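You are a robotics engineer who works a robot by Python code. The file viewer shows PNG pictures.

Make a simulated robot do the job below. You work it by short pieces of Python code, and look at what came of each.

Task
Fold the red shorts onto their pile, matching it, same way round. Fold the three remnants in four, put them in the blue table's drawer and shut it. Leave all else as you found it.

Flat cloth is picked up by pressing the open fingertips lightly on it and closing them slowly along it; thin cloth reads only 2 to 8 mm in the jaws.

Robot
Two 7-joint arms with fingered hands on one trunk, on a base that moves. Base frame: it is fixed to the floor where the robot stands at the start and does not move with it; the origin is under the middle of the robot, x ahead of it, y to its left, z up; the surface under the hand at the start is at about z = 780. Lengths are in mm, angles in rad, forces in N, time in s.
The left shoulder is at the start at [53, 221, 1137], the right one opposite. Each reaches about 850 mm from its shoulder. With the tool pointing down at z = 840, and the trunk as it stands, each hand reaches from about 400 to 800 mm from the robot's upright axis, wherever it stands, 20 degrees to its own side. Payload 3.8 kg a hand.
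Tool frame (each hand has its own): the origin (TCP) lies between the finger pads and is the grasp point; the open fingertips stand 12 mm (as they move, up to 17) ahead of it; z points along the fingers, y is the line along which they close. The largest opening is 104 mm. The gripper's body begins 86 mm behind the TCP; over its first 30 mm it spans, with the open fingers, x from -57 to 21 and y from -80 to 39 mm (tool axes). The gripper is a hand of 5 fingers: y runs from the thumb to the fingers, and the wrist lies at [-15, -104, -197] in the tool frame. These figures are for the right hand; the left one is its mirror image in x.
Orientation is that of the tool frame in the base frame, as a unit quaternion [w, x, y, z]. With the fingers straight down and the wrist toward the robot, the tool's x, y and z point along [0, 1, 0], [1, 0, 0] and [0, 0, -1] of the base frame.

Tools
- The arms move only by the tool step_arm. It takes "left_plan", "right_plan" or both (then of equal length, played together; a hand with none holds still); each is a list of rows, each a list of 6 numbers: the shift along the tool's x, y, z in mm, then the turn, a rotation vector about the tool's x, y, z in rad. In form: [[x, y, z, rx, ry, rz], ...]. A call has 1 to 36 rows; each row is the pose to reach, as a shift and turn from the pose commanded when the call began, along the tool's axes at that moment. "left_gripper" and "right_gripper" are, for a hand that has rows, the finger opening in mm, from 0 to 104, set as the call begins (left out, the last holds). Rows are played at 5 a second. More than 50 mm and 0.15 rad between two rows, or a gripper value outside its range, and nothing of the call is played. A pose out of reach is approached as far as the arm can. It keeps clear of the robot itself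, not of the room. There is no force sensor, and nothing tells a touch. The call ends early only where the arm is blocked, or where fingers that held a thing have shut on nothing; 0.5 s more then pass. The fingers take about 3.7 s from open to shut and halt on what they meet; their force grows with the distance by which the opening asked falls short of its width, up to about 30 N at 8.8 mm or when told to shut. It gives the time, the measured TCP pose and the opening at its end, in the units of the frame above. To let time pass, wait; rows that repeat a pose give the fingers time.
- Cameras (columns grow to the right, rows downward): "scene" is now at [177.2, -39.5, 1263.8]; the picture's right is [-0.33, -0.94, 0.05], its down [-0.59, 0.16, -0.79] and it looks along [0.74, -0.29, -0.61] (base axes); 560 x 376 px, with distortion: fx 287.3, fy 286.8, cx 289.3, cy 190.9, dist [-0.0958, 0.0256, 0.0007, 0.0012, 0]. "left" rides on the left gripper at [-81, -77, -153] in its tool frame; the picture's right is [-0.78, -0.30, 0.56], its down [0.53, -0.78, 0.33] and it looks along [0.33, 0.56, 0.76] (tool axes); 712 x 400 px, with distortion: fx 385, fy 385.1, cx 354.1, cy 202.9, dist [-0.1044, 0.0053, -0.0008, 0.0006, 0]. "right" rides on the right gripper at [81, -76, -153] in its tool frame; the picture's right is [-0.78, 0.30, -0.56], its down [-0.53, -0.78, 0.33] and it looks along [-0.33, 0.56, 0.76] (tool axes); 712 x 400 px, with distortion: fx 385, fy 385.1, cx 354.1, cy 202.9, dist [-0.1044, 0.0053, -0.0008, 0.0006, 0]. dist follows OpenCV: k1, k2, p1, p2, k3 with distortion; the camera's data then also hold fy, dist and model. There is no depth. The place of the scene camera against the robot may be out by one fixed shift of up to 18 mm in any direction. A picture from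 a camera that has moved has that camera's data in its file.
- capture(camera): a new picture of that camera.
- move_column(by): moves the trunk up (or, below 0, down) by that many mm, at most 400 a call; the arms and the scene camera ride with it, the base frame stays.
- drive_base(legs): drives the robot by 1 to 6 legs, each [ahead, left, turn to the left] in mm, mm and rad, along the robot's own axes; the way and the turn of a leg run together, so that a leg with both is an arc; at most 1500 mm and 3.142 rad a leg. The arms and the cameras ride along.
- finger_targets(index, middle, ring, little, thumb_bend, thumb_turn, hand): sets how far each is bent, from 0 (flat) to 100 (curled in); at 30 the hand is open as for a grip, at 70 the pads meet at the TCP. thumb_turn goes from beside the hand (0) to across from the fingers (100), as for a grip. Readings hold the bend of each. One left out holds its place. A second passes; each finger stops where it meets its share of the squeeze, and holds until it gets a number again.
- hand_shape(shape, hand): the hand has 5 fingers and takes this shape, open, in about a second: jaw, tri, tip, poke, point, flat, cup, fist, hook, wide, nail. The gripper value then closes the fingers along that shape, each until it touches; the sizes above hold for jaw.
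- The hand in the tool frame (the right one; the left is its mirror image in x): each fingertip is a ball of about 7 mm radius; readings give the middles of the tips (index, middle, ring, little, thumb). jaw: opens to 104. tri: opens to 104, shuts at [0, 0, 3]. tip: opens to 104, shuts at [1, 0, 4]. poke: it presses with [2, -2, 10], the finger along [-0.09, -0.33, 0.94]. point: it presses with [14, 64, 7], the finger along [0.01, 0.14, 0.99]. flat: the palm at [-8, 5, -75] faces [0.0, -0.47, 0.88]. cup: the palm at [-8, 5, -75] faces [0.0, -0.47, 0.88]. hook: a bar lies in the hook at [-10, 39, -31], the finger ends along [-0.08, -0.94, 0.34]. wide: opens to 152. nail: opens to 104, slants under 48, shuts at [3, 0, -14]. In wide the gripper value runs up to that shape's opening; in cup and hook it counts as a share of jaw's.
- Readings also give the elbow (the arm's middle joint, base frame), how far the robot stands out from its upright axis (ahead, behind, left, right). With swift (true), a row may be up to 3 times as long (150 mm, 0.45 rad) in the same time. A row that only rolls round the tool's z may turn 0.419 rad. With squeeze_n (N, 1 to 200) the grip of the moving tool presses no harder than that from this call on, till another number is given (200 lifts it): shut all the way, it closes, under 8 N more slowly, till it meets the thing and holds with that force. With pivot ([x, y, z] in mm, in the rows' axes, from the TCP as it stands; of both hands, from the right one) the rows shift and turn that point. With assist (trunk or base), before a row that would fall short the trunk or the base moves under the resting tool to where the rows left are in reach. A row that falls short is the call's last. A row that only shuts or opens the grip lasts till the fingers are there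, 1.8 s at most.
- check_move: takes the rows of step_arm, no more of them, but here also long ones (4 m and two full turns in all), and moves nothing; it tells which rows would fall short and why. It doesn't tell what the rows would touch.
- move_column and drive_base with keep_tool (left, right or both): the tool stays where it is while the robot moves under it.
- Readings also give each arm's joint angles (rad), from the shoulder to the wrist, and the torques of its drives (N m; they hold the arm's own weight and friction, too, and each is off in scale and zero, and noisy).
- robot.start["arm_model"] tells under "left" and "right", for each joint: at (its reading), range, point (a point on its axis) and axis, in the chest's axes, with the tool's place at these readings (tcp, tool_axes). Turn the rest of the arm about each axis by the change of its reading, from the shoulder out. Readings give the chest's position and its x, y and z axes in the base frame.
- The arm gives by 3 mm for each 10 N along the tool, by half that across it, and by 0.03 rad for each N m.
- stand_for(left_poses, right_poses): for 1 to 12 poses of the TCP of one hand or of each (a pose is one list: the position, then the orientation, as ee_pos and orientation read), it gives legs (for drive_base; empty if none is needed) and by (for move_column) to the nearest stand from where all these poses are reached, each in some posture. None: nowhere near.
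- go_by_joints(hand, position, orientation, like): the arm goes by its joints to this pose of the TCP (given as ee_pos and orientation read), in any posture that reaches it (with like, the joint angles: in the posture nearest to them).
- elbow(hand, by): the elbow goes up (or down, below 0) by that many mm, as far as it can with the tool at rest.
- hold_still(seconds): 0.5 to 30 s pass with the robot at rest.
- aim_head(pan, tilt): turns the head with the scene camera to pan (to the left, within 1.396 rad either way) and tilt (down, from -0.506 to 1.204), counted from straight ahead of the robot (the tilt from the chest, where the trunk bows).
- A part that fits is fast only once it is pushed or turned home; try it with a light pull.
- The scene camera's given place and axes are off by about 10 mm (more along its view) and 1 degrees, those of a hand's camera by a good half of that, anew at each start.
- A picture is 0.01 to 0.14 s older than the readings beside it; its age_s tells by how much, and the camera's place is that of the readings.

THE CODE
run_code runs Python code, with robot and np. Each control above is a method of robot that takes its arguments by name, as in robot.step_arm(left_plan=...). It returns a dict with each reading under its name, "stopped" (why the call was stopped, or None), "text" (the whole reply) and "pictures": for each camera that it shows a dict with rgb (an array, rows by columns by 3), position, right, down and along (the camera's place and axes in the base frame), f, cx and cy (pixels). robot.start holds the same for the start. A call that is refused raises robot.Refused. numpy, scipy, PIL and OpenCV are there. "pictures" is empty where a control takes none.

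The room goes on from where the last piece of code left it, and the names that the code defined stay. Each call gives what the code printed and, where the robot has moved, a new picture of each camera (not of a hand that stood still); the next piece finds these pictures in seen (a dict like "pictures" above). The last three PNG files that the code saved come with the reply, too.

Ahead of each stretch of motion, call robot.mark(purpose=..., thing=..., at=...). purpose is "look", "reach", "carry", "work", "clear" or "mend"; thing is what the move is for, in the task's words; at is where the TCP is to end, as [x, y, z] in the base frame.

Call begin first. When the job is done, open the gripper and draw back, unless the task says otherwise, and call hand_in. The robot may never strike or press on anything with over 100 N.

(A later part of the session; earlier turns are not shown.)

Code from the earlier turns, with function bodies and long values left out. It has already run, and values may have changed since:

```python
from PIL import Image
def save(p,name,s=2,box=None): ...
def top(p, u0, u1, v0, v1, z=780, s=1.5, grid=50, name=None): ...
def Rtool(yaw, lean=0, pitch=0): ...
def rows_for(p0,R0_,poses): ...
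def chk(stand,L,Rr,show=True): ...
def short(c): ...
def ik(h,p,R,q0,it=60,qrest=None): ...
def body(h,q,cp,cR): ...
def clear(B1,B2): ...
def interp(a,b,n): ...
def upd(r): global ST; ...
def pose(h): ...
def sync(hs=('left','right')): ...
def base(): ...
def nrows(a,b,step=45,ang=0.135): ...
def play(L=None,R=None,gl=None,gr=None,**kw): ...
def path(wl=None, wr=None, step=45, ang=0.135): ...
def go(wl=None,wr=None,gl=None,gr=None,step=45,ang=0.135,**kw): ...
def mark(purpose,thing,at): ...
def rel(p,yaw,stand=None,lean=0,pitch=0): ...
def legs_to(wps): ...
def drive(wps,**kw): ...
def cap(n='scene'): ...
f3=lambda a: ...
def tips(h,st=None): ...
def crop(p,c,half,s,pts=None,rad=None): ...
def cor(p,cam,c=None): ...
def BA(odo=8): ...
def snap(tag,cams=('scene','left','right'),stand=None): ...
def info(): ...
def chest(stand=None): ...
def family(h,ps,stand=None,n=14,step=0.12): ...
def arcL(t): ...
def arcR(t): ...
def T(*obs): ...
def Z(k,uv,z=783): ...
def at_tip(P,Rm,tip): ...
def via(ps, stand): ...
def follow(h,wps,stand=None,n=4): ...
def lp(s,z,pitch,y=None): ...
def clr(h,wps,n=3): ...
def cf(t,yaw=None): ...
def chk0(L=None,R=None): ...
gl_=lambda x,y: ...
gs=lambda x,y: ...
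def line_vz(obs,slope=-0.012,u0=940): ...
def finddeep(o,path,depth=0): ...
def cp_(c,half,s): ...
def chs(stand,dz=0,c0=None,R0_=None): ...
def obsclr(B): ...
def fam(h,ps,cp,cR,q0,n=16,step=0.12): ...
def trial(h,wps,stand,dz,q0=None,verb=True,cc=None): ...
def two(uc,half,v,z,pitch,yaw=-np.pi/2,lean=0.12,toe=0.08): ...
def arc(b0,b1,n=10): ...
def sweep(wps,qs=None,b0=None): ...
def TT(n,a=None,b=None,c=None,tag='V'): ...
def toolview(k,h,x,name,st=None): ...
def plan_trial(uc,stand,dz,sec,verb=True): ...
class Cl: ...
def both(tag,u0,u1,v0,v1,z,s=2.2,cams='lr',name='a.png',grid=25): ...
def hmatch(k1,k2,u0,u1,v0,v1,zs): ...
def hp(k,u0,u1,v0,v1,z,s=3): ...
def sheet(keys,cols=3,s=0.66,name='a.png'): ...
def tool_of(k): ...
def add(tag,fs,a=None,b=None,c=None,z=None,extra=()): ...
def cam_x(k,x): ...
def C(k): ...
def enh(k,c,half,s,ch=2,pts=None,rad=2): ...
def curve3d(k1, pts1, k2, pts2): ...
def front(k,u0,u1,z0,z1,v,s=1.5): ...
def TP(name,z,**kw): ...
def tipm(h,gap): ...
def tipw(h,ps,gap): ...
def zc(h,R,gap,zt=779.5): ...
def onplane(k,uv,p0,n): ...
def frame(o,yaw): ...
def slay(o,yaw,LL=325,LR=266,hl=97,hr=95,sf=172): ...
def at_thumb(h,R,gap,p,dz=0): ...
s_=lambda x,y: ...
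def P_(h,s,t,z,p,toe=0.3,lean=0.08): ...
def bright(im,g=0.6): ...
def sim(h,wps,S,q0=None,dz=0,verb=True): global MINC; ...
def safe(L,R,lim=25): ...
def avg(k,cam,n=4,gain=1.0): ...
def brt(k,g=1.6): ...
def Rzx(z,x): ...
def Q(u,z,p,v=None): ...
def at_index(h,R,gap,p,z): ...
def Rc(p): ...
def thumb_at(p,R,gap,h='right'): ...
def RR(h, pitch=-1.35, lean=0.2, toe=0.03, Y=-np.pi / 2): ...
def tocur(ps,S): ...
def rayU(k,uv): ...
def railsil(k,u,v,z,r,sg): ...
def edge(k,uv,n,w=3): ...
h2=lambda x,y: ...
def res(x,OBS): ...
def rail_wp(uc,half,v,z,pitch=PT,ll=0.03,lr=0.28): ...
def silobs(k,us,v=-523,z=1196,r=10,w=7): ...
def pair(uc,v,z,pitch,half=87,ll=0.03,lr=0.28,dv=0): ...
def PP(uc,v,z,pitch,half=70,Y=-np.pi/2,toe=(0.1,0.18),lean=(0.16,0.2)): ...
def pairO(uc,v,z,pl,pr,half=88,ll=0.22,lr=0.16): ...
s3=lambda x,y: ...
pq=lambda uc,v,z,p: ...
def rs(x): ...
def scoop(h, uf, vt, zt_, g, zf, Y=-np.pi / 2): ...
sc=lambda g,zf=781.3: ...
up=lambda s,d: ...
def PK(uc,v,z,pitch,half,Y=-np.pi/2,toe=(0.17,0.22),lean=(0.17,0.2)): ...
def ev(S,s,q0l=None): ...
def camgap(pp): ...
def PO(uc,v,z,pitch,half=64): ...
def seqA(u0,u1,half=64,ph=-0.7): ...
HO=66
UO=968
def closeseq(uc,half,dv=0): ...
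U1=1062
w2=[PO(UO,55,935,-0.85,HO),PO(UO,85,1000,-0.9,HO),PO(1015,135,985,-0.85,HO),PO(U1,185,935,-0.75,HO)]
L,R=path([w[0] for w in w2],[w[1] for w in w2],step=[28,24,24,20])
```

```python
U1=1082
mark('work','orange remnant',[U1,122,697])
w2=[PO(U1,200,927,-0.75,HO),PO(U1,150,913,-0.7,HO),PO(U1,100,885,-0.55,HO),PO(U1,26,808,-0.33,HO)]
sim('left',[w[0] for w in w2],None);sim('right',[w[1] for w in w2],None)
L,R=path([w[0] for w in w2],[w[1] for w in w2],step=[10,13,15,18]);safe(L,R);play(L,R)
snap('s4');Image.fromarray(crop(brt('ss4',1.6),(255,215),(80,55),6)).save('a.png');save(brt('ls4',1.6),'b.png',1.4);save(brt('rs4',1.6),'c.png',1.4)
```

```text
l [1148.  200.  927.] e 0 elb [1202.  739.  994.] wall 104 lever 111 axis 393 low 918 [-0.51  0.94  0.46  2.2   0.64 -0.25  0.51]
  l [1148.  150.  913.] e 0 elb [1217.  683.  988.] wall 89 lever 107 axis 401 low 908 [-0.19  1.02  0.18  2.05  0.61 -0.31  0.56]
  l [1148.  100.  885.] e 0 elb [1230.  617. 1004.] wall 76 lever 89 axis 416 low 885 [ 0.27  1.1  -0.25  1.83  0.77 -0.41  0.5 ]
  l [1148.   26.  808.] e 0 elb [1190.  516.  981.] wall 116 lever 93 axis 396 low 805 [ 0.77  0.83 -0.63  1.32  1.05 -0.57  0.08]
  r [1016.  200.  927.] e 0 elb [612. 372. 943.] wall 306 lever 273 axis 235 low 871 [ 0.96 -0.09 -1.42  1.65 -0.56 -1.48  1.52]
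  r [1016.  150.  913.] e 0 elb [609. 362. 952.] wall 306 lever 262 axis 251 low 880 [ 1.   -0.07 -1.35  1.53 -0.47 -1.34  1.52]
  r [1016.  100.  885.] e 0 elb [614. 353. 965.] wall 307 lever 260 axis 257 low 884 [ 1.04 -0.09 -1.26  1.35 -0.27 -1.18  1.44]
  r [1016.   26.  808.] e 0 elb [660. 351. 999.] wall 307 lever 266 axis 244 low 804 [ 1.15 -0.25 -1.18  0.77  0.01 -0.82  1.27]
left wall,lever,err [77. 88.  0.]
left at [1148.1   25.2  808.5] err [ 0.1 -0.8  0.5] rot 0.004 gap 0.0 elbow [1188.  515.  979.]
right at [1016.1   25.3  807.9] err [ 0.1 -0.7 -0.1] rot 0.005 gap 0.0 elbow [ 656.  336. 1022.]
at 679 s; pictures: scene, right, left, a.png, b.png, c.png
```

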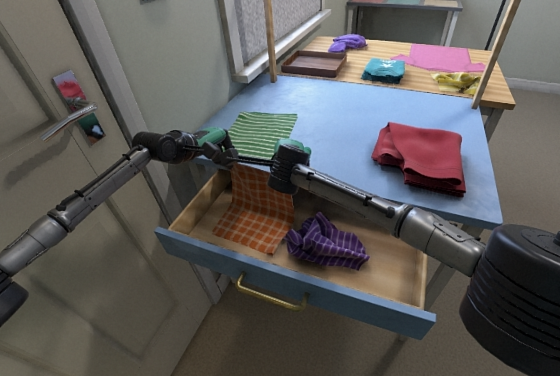

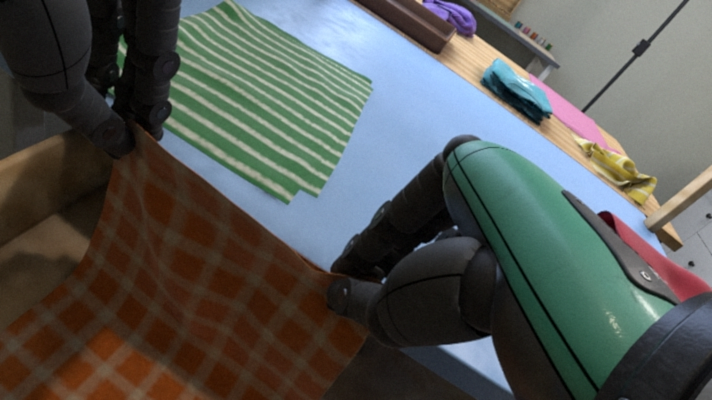

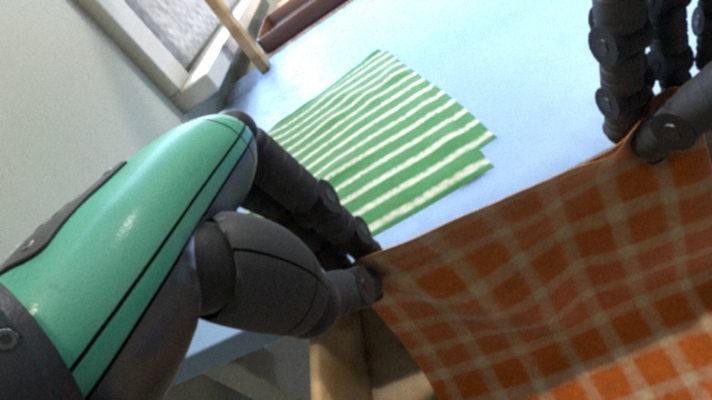

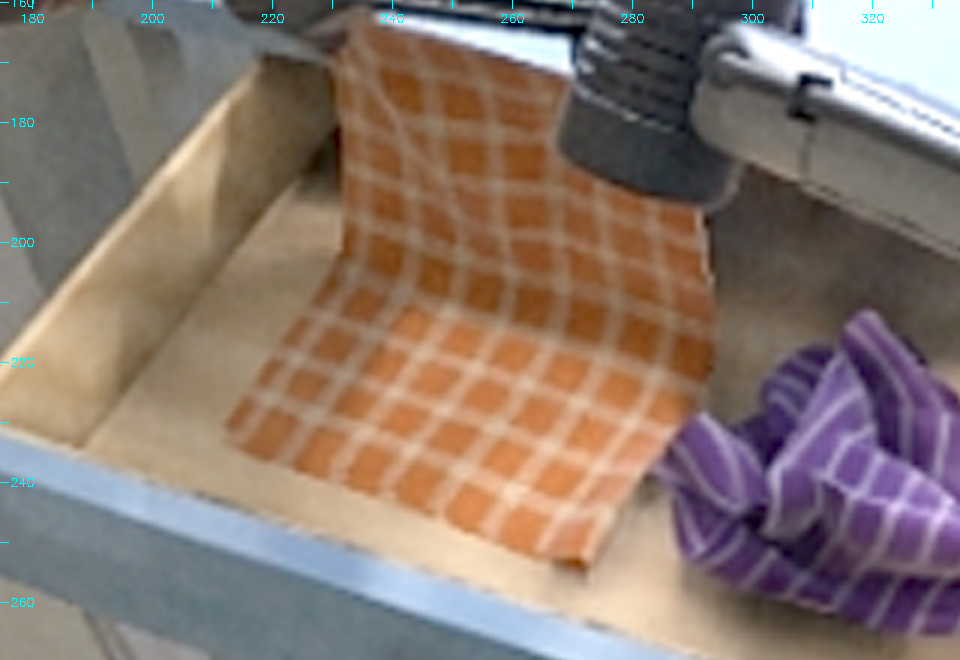

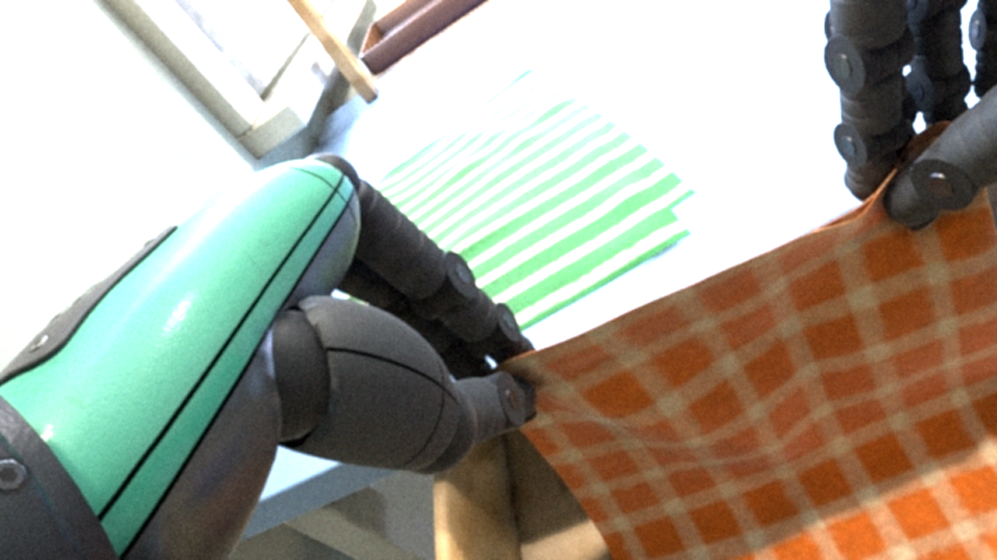

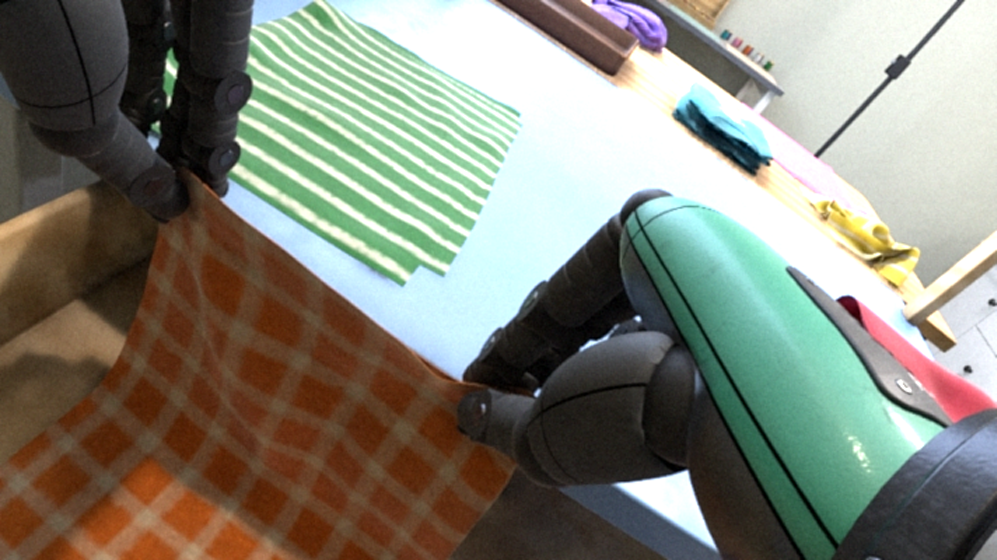

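```python
print(Z('ss4',(212,232),673),Z('ss4',(272,254.5),674),Z('ss4',(232,205),678),Z('ss4',(292,225),680))
print('drawer left wall foot',Z('ss4',(188,234),672),Z('ss4',(222,190),672),' panel inner top',Z('ss4',(176,232),750),Z('ss4',(270,263),750))
Image.fromarray(top(brt('ss4',1.6),900,1280,-50,260,z=673,s=2.5)).save('a.png')
```

```text
[[1163.1  151.8  673. ]] [[992. 164. 674.]] [[1156.3   55.6  678. ]] [[976.3  70.8 680. ]]
drawer left wall foot [[1219.9  177.4  672. ]] [[1217.8    6.6  672. ]]  panel inner top [[1191.8  225.2  750. ]] [[962.2 227.8 750. ]]
at 679 s; pictures: a.png
```

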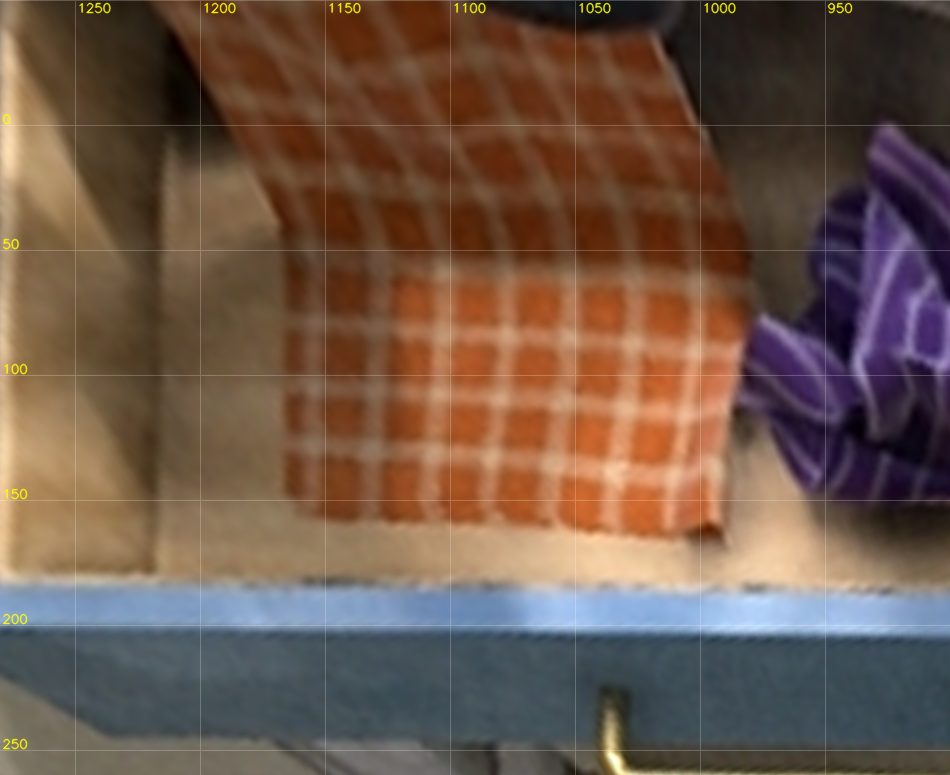

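```python
U2=1078
w2=[PO(U1-1,13,810,-0.35,HO),PO(U2,78,758,-0.4,HO),PO(U2,118,716,-0.33,HO),PO(U2,131,700,-0.28,HO)]
L,R=path([w[0] for w in w2],[w[1] for w in w2],step=[7,15,15,10]);safe(L,R);play(L,R);info()
snap('s5');Image.fromarray(crop(brt('ss5',1.6),(255,225),(80,55),6)).save('a.png');save(brt('ls5',1.8),'b.png',1.4);save(brt('rs5',1.8),'c.png',1.4)
```

```text
left wall,lever,err [101.  94.   0.]
left at [1144.3  130.6  699.3] err [ 0.3 -0.4 -0.7] rot 0.004 gap 0.0 elbow [1204.  595.  965.]
right at [1011.9  131.2  699.4] err [-0.1  0.2 -0.6] rot 0.008 gap 0.0 elbow [633. 363. 964.]
left tq [9.83, 5.38, 8.2, 3.69, -0.09, 0.86, 0.0] bend [70.0, 71.0, 72.0, 72.0, 70.0, 100.0] tipz [689.7 686.5 688.3 697.3 685.5]
right tq [13.43, -5.77, 4.75, 3.41, -0.84, 0.03, 0.01] bend [69.0, 71.0, 72.0, 72.0, 70.0, 100.0] tipz [689.9 686.2 686.1 696.2 686.5]
at 682 s; pictures: scene, right, left, a.png, b.png, c.png
```

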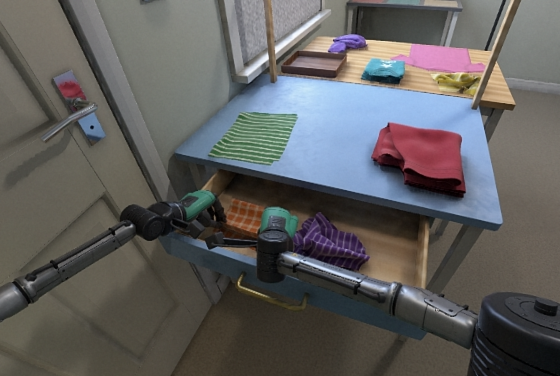

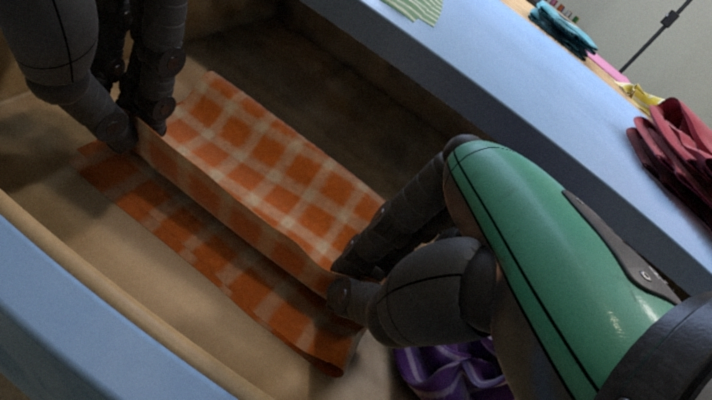

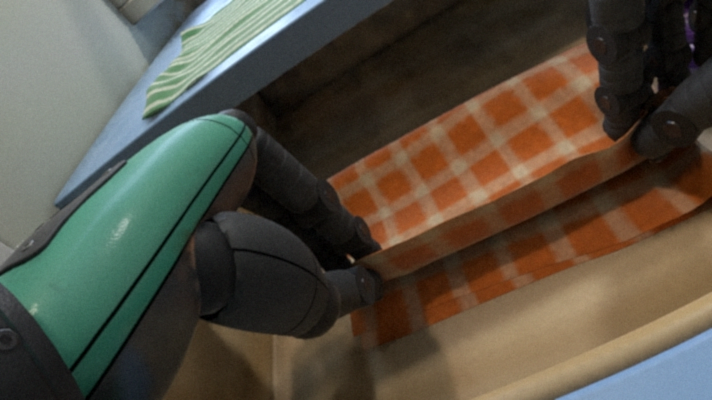

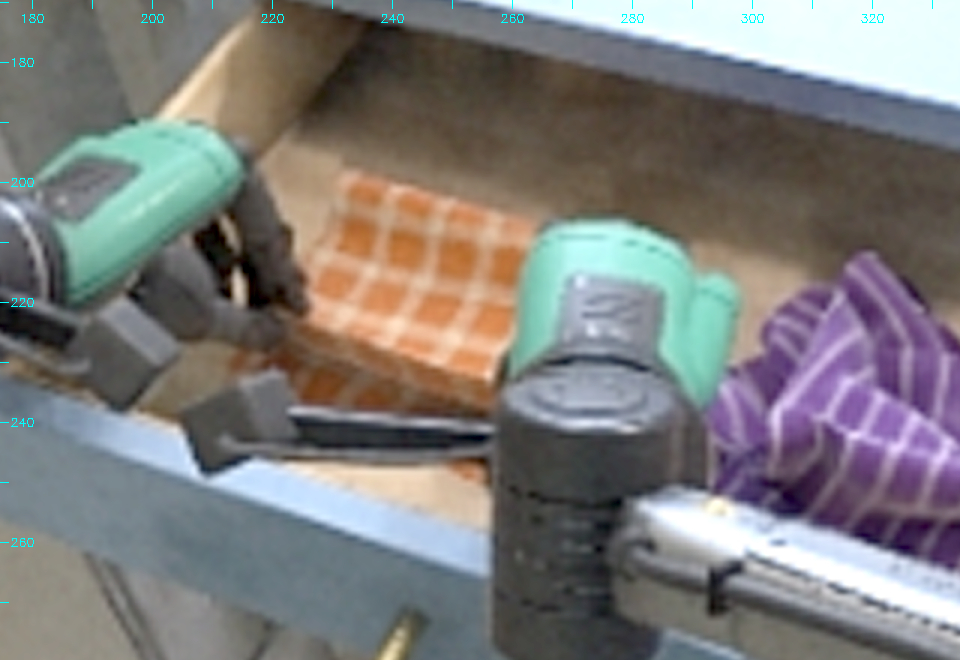

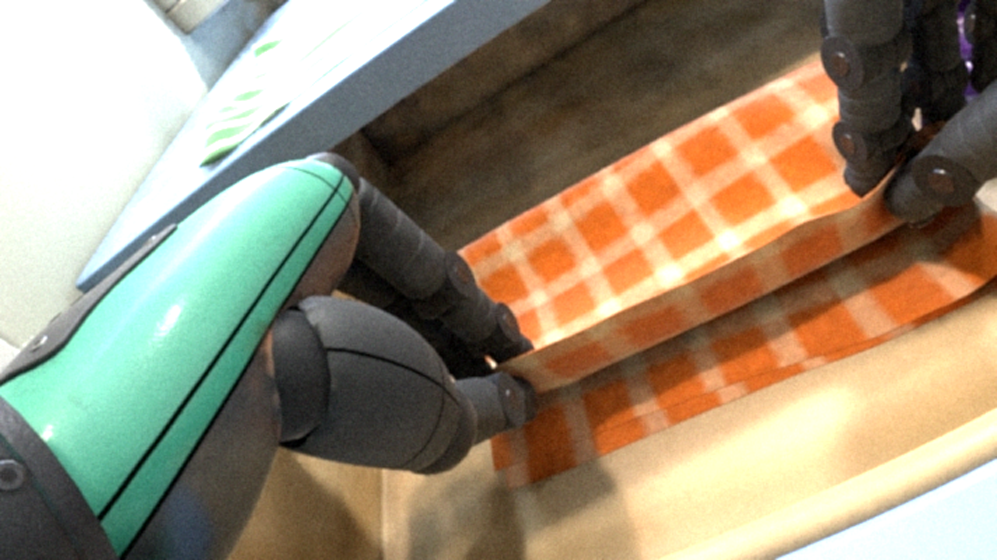

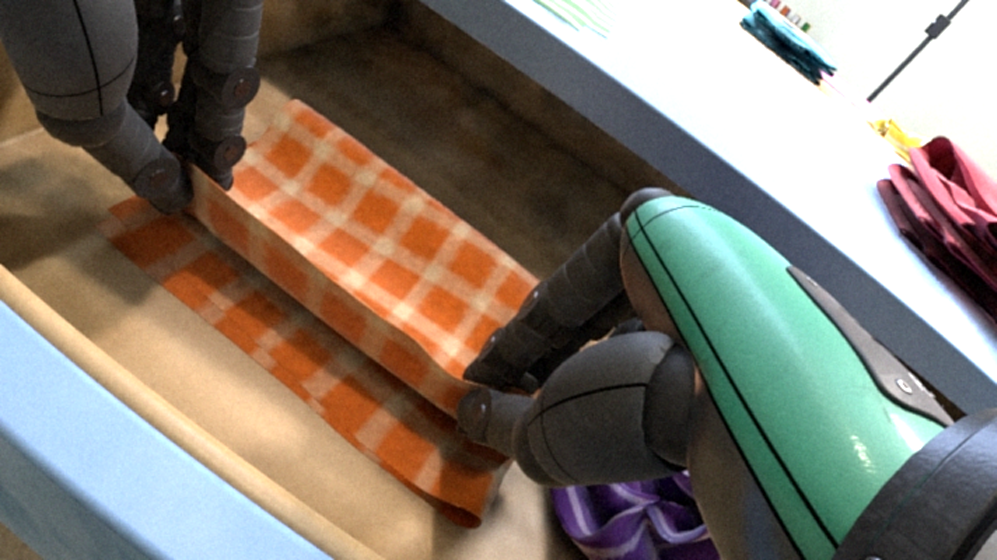

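```python
print('left lower corners',T(('ls5',(363,347)),('rs5',(71,161))),T(('ls5',(354,336)),('rs5',(79,149))))
print('right lower corner',T(('rs5',(342,375)),('ss4',(272,254.5))),Z('rs5',(342,375),672))
print('hem mid',Z('ls5',(560,268),672),Z('rs5',(200,271),672))
for z in(735,742,750): print(z,'board inner top edge',Z('ls5',(600,343),z),Z('rs5',(100,263),z),Z('rs5',(270,396),z),'blue',Z('ls5',(680,353),z),Z('rs5',(100,296),z))
print('fold',Z('rs5',(212,72),690),Z('rs5',(380,198),690),Z('ls5',(330,179),690),Z('ls5',(580,43),690))
print('wall foot',Z('ls5',(274,350),672),Z('rs5',(15,97),672))
```

```text
left lower corners (array([1163.2,  152.6,  670.2]), [1.2, 1.2]) (array([1166.4,  145.2,  671.4]), [1.6, 1.6])
right lower corner (array([990.2, 166.5, 679.4]), [0.6, 0.6]) [[988.  161.6 672. ]]
hem mid [[1066.2  161.   672. ]] [[1073.3  158.6  672. ]]
735 board inner top edge [[1077.8  216.7  735. ]] [[1081.6  212.3  735. ]] [[1022.3  215.1  735. ]] blue [[1065.4  225.5  735. ]] [[1074.5  219.5  735. ]]
742 board inner top edge [[1078.7  219.1  742. ]] [[1078.7  215.4  742. ]] [[1023.2  217.9  742. ]] blue [[1067.3  227.2  742. ]] [[1072.   222.1  742. ]]
750 board inner top edge [[1079.8  221.8  750. ]] [[1075.3  218.9  750. ]] [[1024.3  221.2  750. ]] blue [[1069.4  229.2  750. ]] [[1069.1  225.   750. ]]
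fold [[1162.   41.  690.]] [[1016.6   48.8  690. ]] [[1155.1   43.6  690. ]] [[984.8  52.2 690. ]]
wall foot [[1216.5  134.5  672. ]] [[1217.9  143.   672. ]]
at 682 s; pictures: none, as the robot has not moved
```

```python
L,R=path([PO(U2,140,695,-0.16,HO)[0]],[PO(U2,141,695,-0.16,HO)[1]],step=5);safe(L,R);play(L,R)
mark('clear','orange remnant',[U2,120,800])
w2=[PO(U2,143,697,-0.12,HO),PO(U2,144,712,-0.1,HO),PO(U2-5,128,790,-0.2,HO+2)]
L,R=path([w[0] for w in w2],[w[1] for w in w2],step=[1,6,28]);safe(L,R);play(L,R,gl=24,gr=24)
snap('s6');Image.fromarray(crop(brt('ss6',1.6),(255,225),(80,55),6)).save('a.png');save(brt('ls6',1.8),'b.png',1.4);save(brt('rs6',1.8),'c.png',1.4)
```

```text
left wall,lever,err [ 99. 141.   0.]
left at [1143.9  139.3  694.7] err [-0.1 -0.7 -0.3] rot 0.004 gap 0.0 elbow [1207.  585.  972.]
right at [1012.4  141.2  694.3] err [ 0.4  0.2 -0.7] rot 0.004 gap 0.0 elbow [635. 360. 967.]
left wall,lever,err [78. 97.  0.]
left at [1141.2  127.6  790.4] err [ 0.2 -0.4  0.4] rot 0.006 gap 23.8 elbow [1229.  591. 1007.]
right at [1005.3  127.9  789.9] err [ 0.3 -0.1 -0.1] rot 0.003 gap 23.2 elbow [606. 329. 996.]
at 686 s; pictures: scene, right, left, a.png, b.png, c.png
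```

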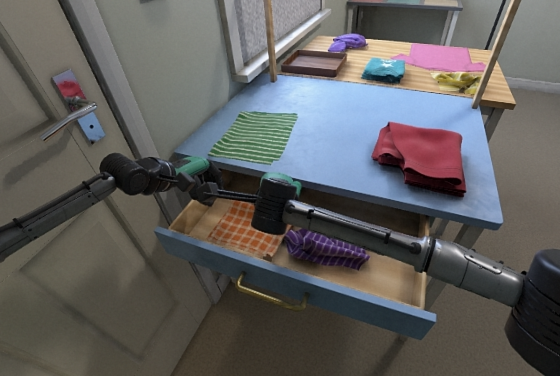

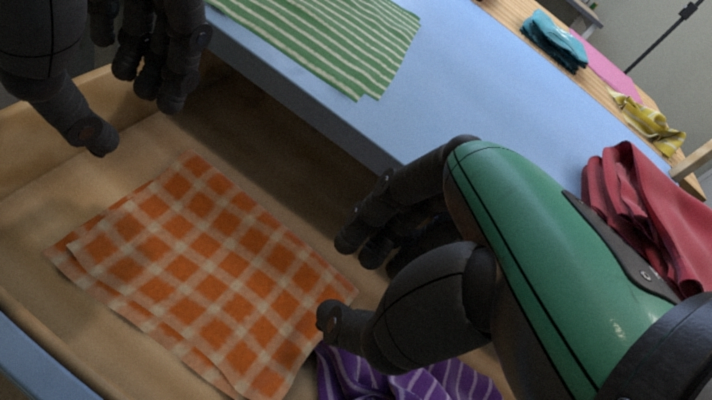

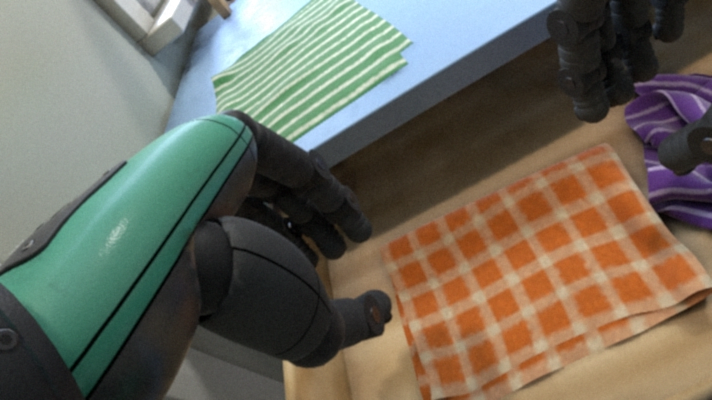

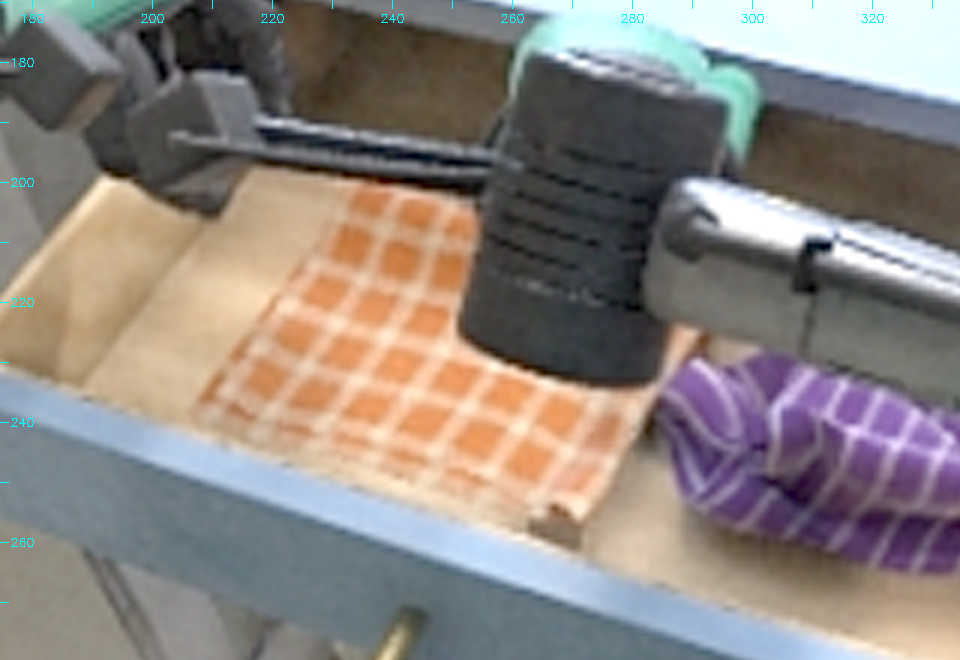

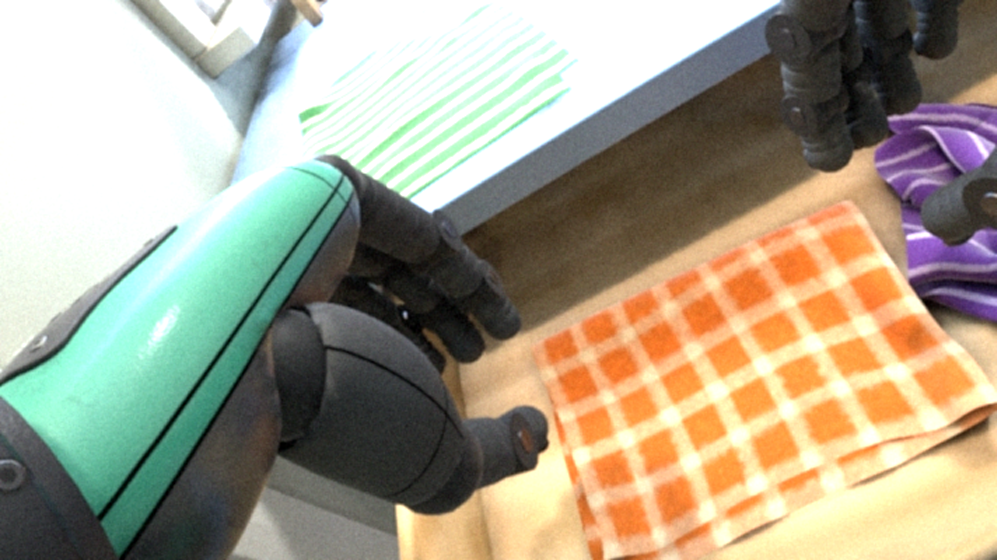

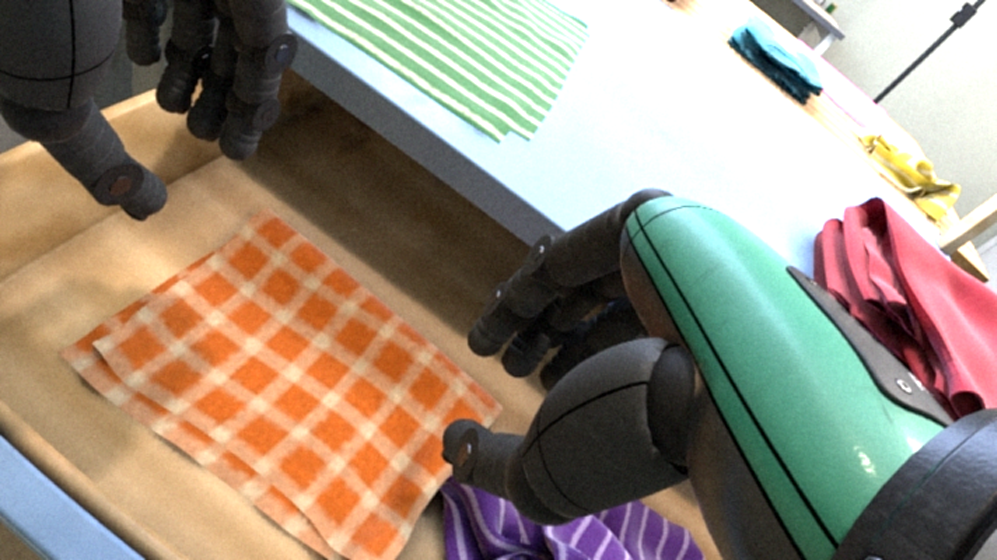

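```python
Image.fromarray(top(brt('ss6',1.3),1000,1320,-330,30,z=781,s=2.4)).save('a.png')
Image.fromarray(enh('rs4',(290,150),(110,70),5)).save('b.png')
Image.fromarray(top(brt('ls6',1.0),1000,1320,-330,30,z=781,s=2.4)).save('c.png')
print(Z('rs4',(288,204),780),Z('rs4',(317,197),780),Z('rs4',(372,82),780),Z('rs4',(300,191),780))
print(Z('ls4',(493,166),780),Z('ls4',(496,137),780),Z('ls4',(381,50),780))
print('back wall foot',Z('rs5',(330,50),670),Z('rs5',(400,100),670))
```

```text
[[1067.1  -25.5  780. ]] [[1055.2  -48.   780. ]] [[1088.5 -291.4  780. ]] [[1066.8  -43.2  780. ]]
[[1067.6  -22.7  780. ]] [[1055.8  -44.6  780. ]] [[1087. -282.  780.]]
back wall foot [[1145.6 -157.7  670. ]] [[1048.  -155.5  670. ]]
at 686 s; pictures: a.png, b.png, c.png
```

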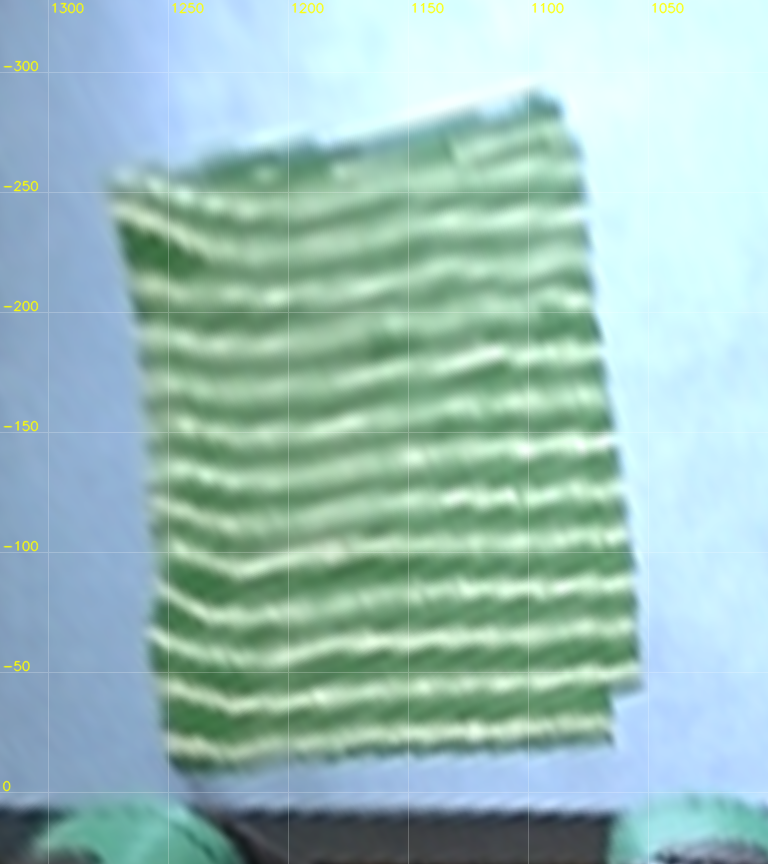

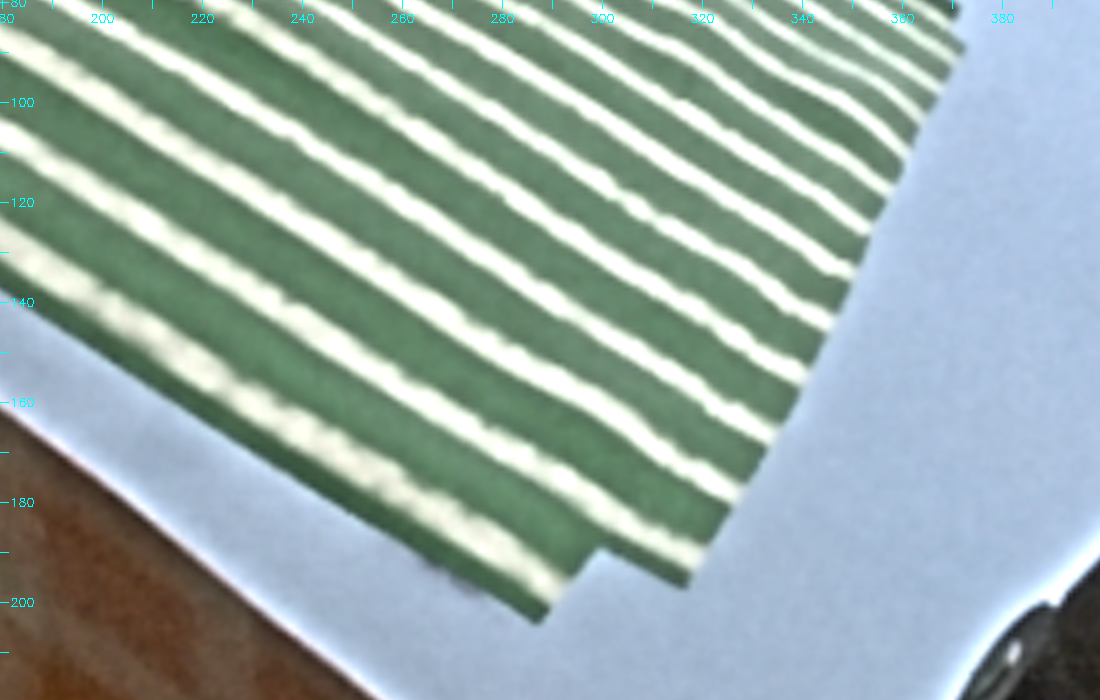

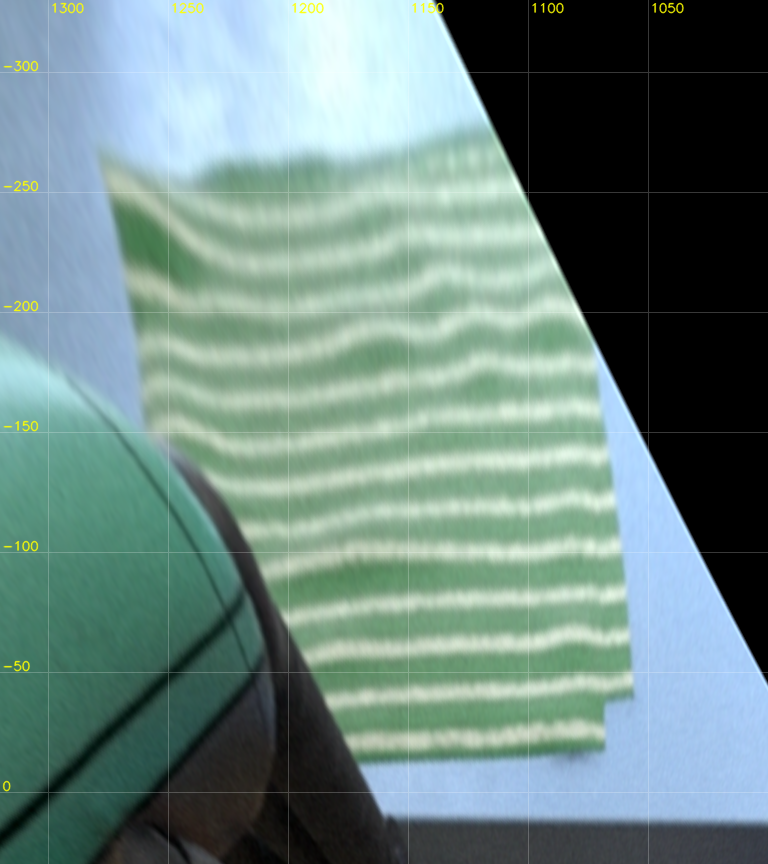

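```python
def slide(G,P,D,c=86,n=50):
    G=np.array(G,float);P=np.array(P,float);d=np.array(D,float)/n;th=0
    for i in range(n):
        r=P-G;den=c*c+r@r;G=G+(c*c*d+(r@d)*r)/den;th+=(r[0]*d[1]-r[1]*d[0])/den;P=P+d
    return G,th
G0=np.array([1168,-146.]);cor=np.array([[1255,-12],[1067,-24],[1055,-46],[1272,-256],[1087,-286.]])
def after(P,D):
    G,th=slide(G0,P,D);Rz=np.array([[np.cos(th),-np.sin(th)],[np.sin(th),np.cos(th)]]);return np.round(G+(cor-G0)@Rz.T).tolist(),round(th,3)
for P in[(1095,-110),(1095,-120),(1100,-125),(1095,-128)]: print(P,after(P,(-120,68)))
for uc in(1030,1050,1075):
    pp=PO(uc,0,773,-0.85,70);print(uc);sim('right',[pp[1]],None);sim('left',[pp[0]],None)
sim('left',[(np.array([1095,-130,800.]),Rtool(-1.5,-0.1,-0.5)),(np.array([1095,-135,795.]),Rtool(-1.5,-0.1,-0.5))],None)
```

```text
(1095, -110) ([[1138.0, 51.0], [950.0, 45.0], [937.0, 23.0], [1147.0, -194.0], [961.0, -218.0]], np.float64(-0.032))
(1095, -120) ([[1145.0, 40.0], [956.0, 46.0], [942.0, 25.0], [1138.0, -204.0], [951.0, -216.0]], np.float64(-0.096))
(1100, -125) ([[1147.0, 37.0], [959.0, 47.0], [945.0, 27.0], [1135.0, -207.0], [948.0, -215.0]], np.float64(-0.118))
(1095, -128) ([[1151.0, 31.0], [963.0, 47.0], [948.0, 27.0], [1131.0, -213.0], [943.0, -215.0]], np.float64(-0.15))
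1030
  r [960.  -0. 773.] e 0 elb [630. 354. 972.] wall 360 lever 354 axis 251 low 757 [ 1.11 -0.14 -1.67  0.73 -0.7  -0.91  2.27]
  l [1100.    0.  773.] e 0 elb [1118.  536.  902.] wall 188 lever 217 axis 321 low 757 [ 0.49  0.52 -0.4   1.21  0.41  0.1   0.33]
1050
  r [980.  -0. 773.] e 0 elb [662. 366. 977.] wall 340 lever 336 axis 229 low 757 [ 1.11 -0.26 -1.69  0.56 -0.71 -0.86  2.32]
  l [1120.    0.  773.] e 0 elb [1135.  532.  915.] wall 171 lever 202 axis 338 low 757 [ 0.53  0.59 -0.48  1.17  0.54  0.15  0.3 ]
1075
  r [1005.   -0.  773.] e 12 elb [690. 384. 980.] wall 326 lever 324 axis 205 low 758 [ 1.07 -0.37 -1.57  0.38 -0.85 -0.79  2.33]
  l [1145.    0.  773.] e 0 elb [1155.  525.  935.] wall 147 lever 185 axis 359 low 757 [ 0.61  0.68 -0.63  1.11  0.71  0.22  0.27]
  l [1095. -130.  800.] e 4 elb [1035.  362. 1036.] wall 213 lever 201 axis 341 low 802 [ 1.29  0.17 -0.64  0.19  1.44 -0.2  -0.72]
  l [1095. -135.  795.] e 10 elb [1034.  362. 1034.] wall 215 lever 204 axis 340 low 799 [ 1.27  0.16 -0.56  0.19  1.37 -0.19 -0.73]
at 686 s; pictures: none, as the robot has not moved
```

```python
HG=70
def seqG(u0,u1,half=HG):
    return [PO(u0,62,778,-0.85,half),PO(u0,0,773,-0.85,half),PO(u0,55,935,-0.85,half),PO(u0,85,1000,-0.9,half),PO(u1,190,945,-0.75,half),PO(u1,100,890,-0.55,half),PO(u1,35,818,-0.35,half),PO(u1,78,768,-0.4,half),PO(u1,141,705,-0.16,half)]
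for S in [(750,615,-1.45),(770,615,-1.45),(770,615,-1.38),(760,600,-1.35),(780,630,-1.35)]:
    print(S,ev(S,seqG(1060,1075)))
    sim('left',[(np.array([1095,-130,795.]),Rtool(-1.5,-0.1,-0.5))],S);sim('right',[PO(1060,0,773,-0.85,HG)[1]],S)
```

```text
(750, 615, -1.45) [([59.0, 92.0, 0.0], 324, 1028.0), ([316.0, 271.0, 0.0], 229, 1026.0)]
  l [1095. -130.  795.] e 0 elb [1099.  383.  968.] wall 207 lever 184 axis 347 low 795 [ 0.98  0.4  -0.63  0.85  0.55 -0.34  0.28]
  r [990.  -0. 773.] e 0 elb [640. 319. 967.] wall 330 lever 328 axis 243 low 757 [ 1.09 -0.16 -1.71  0.83 -0.66 -1.02  2.21]
(770, 615, -1.45) [([47.0, 92.0, 0.0], 309, 1010.0), ([316.0, 271.0, 0.0], 218, 1025.0)]
  l [1095. -130.  795.] e 0 elb [1112.  384.  961.] wall 194 lever 174 axis 341 low 795 [ 0.95  0.37 -0.61  0.89  0.44 -0.37  0.37]
  r [990.  -0. 773.] e 0 elb [636. 312. 963.] wall 330 lever 328 axis 260 low 757 [ 1.09 -0.07 -1.7   0.94 -0.67 -1.04  2.19]
(770, 615, -1.38) [([56.0, 91.0, 0.0], 310, 990.0), ([316.0, 271.0, 0.0], 218, 1026.0)]
  l [1095. -130.  795.] e 0 elb [1100.  381.  976.] wall 206 lever 182 axis 332 low 795 [ 1.05  0.26 -0.69  0.74  0.51 -0.31  0.28]
  r [990.  -0. 773.] e 0 elb [629. 294. 962.] wall 330 lever 328 axis 279 low 757 [ 1.09  0.03 -1.68  1.04 -0.65 -1.1   2.17]
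(760, 600, -1.35) [([61.0, 91.0, 0.0], 318, 998.0), ([316.0, 271.0, 0.0], 211, 1025.0)]
  l [1095. -130.  795.] e 0 elb [1100.  382.  970.] wall 206 lever 183 axis 331 low 795 [ 1.02  0.28 -0.69  0.8   0.53 -0.33  0.28]
  r [990.  -0. 773.] e 0 elb [622. 274. 960.] wall 330 lever 328 axis 282 low 757 [ 1.08  0.05 -1.69  1.1  -0.63 -1.16  2.16]
(780, 630, -1.35) [([60.0, 91.0, 0.0], 303, 968.0), ([316.0, 271.0, 0.0], 225, 1029.0)]
  l [1095. -130.  795.] e 0 elb [1080.  373. 1007.] wall 211 lever 194 axis 323 low 795 [ 1.19  0.12 -0.79  0.44  0.74 -0.21  0.11]
  r [990.  -0. 773.] e 0 elb [631. 299. 963.] wall 330 lever 328 axis 291 low 757 [ 1.09  0.09 -1.66  1.07 -0.65 -1.08  2.18]
at 686 s; pictures: none, as the robot has not moved
```

```python
for P in[(1095,-115),(1095,-118)]: print(P,after(P,(-106,68)))
Rq=Rtool(-1.55,-0.1,-0.5)
mark('reach','green remnant',[1095,-133,797])
wl=[(np.array([1120,50,835.]),Rq),(np.array([1090,-86,822.]),Rq)]
wr=[(np.array([950,180,810.]),PO(0,0,0,-0.45)[1][1]),(np.array([895,215,815.]),PO(0,0,0,-0.65)[1][1])]
L,R=path(wl,wr,step=40);safe(L,R);play(L,R)
b0=base();r=drive([(b0[0]+5,b0[1]-44,b0[2])]);print(r['stopped'],pose('left')[0],pose('right')[0]);info()
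snap('s7');Image.fromarray(top(brt('ls7',1.0),1000,1320,-330,30,z=781,s=2.4)).save('a.png');save(brt('ss7',1.3),'b.png',2)
```

```text
(1095, -115) ([[1157.0, 42.0], [969.0, 46.0], [955.0, 25.0], [1153.0, -203.0], [966.0, -217.0]], np.float64(-0.088))
(1095, -118) ([[1159.0, 38.0], [971.0, 46.0], [957.0, 26.0], [1150.0, -206.0], [963.0, -216.0]], np.float64(-0.106))
left wall,lever,err [ 85. 109.   0.]
left at [1090.5  -86.3  822.4] err [ 0.5 -0.3  0.4] rot 0.005 gap 23.8 elbow [1111.  428.  980.]
right at [895.5 214.9 814.7] err [ 0.5 -0.1 -0.3] rot 0.003 gap 23.2 elbow [494. 344. 962.]
base [745.7  612.68  -1.44] stands out [820.0, 340.0, 410.0, 360.0]
None [1095.61 -129.25  820.5 ] [900.53 171.45 814.1 ]
left tq [17.67, 1.27, 5.78, 5.12, 0.03, 0.92, 0.0] bend [61.0, 61.0, 61.0, 61.0, 61.0, 100.0] tipz [819.7 818.4 819.6 829.4 801.6]
right tq [11.41, -2.14, 5.89, 4.58, -1.16, -0.07, -0.03] bend [61.0, 61.0, 60.0, 61.0, 61.0, 100.0] tipz [817.  813.9 813.2 821.2 793.3]
at 689 s; pictures: scene, right, left, a.png, b.png
```

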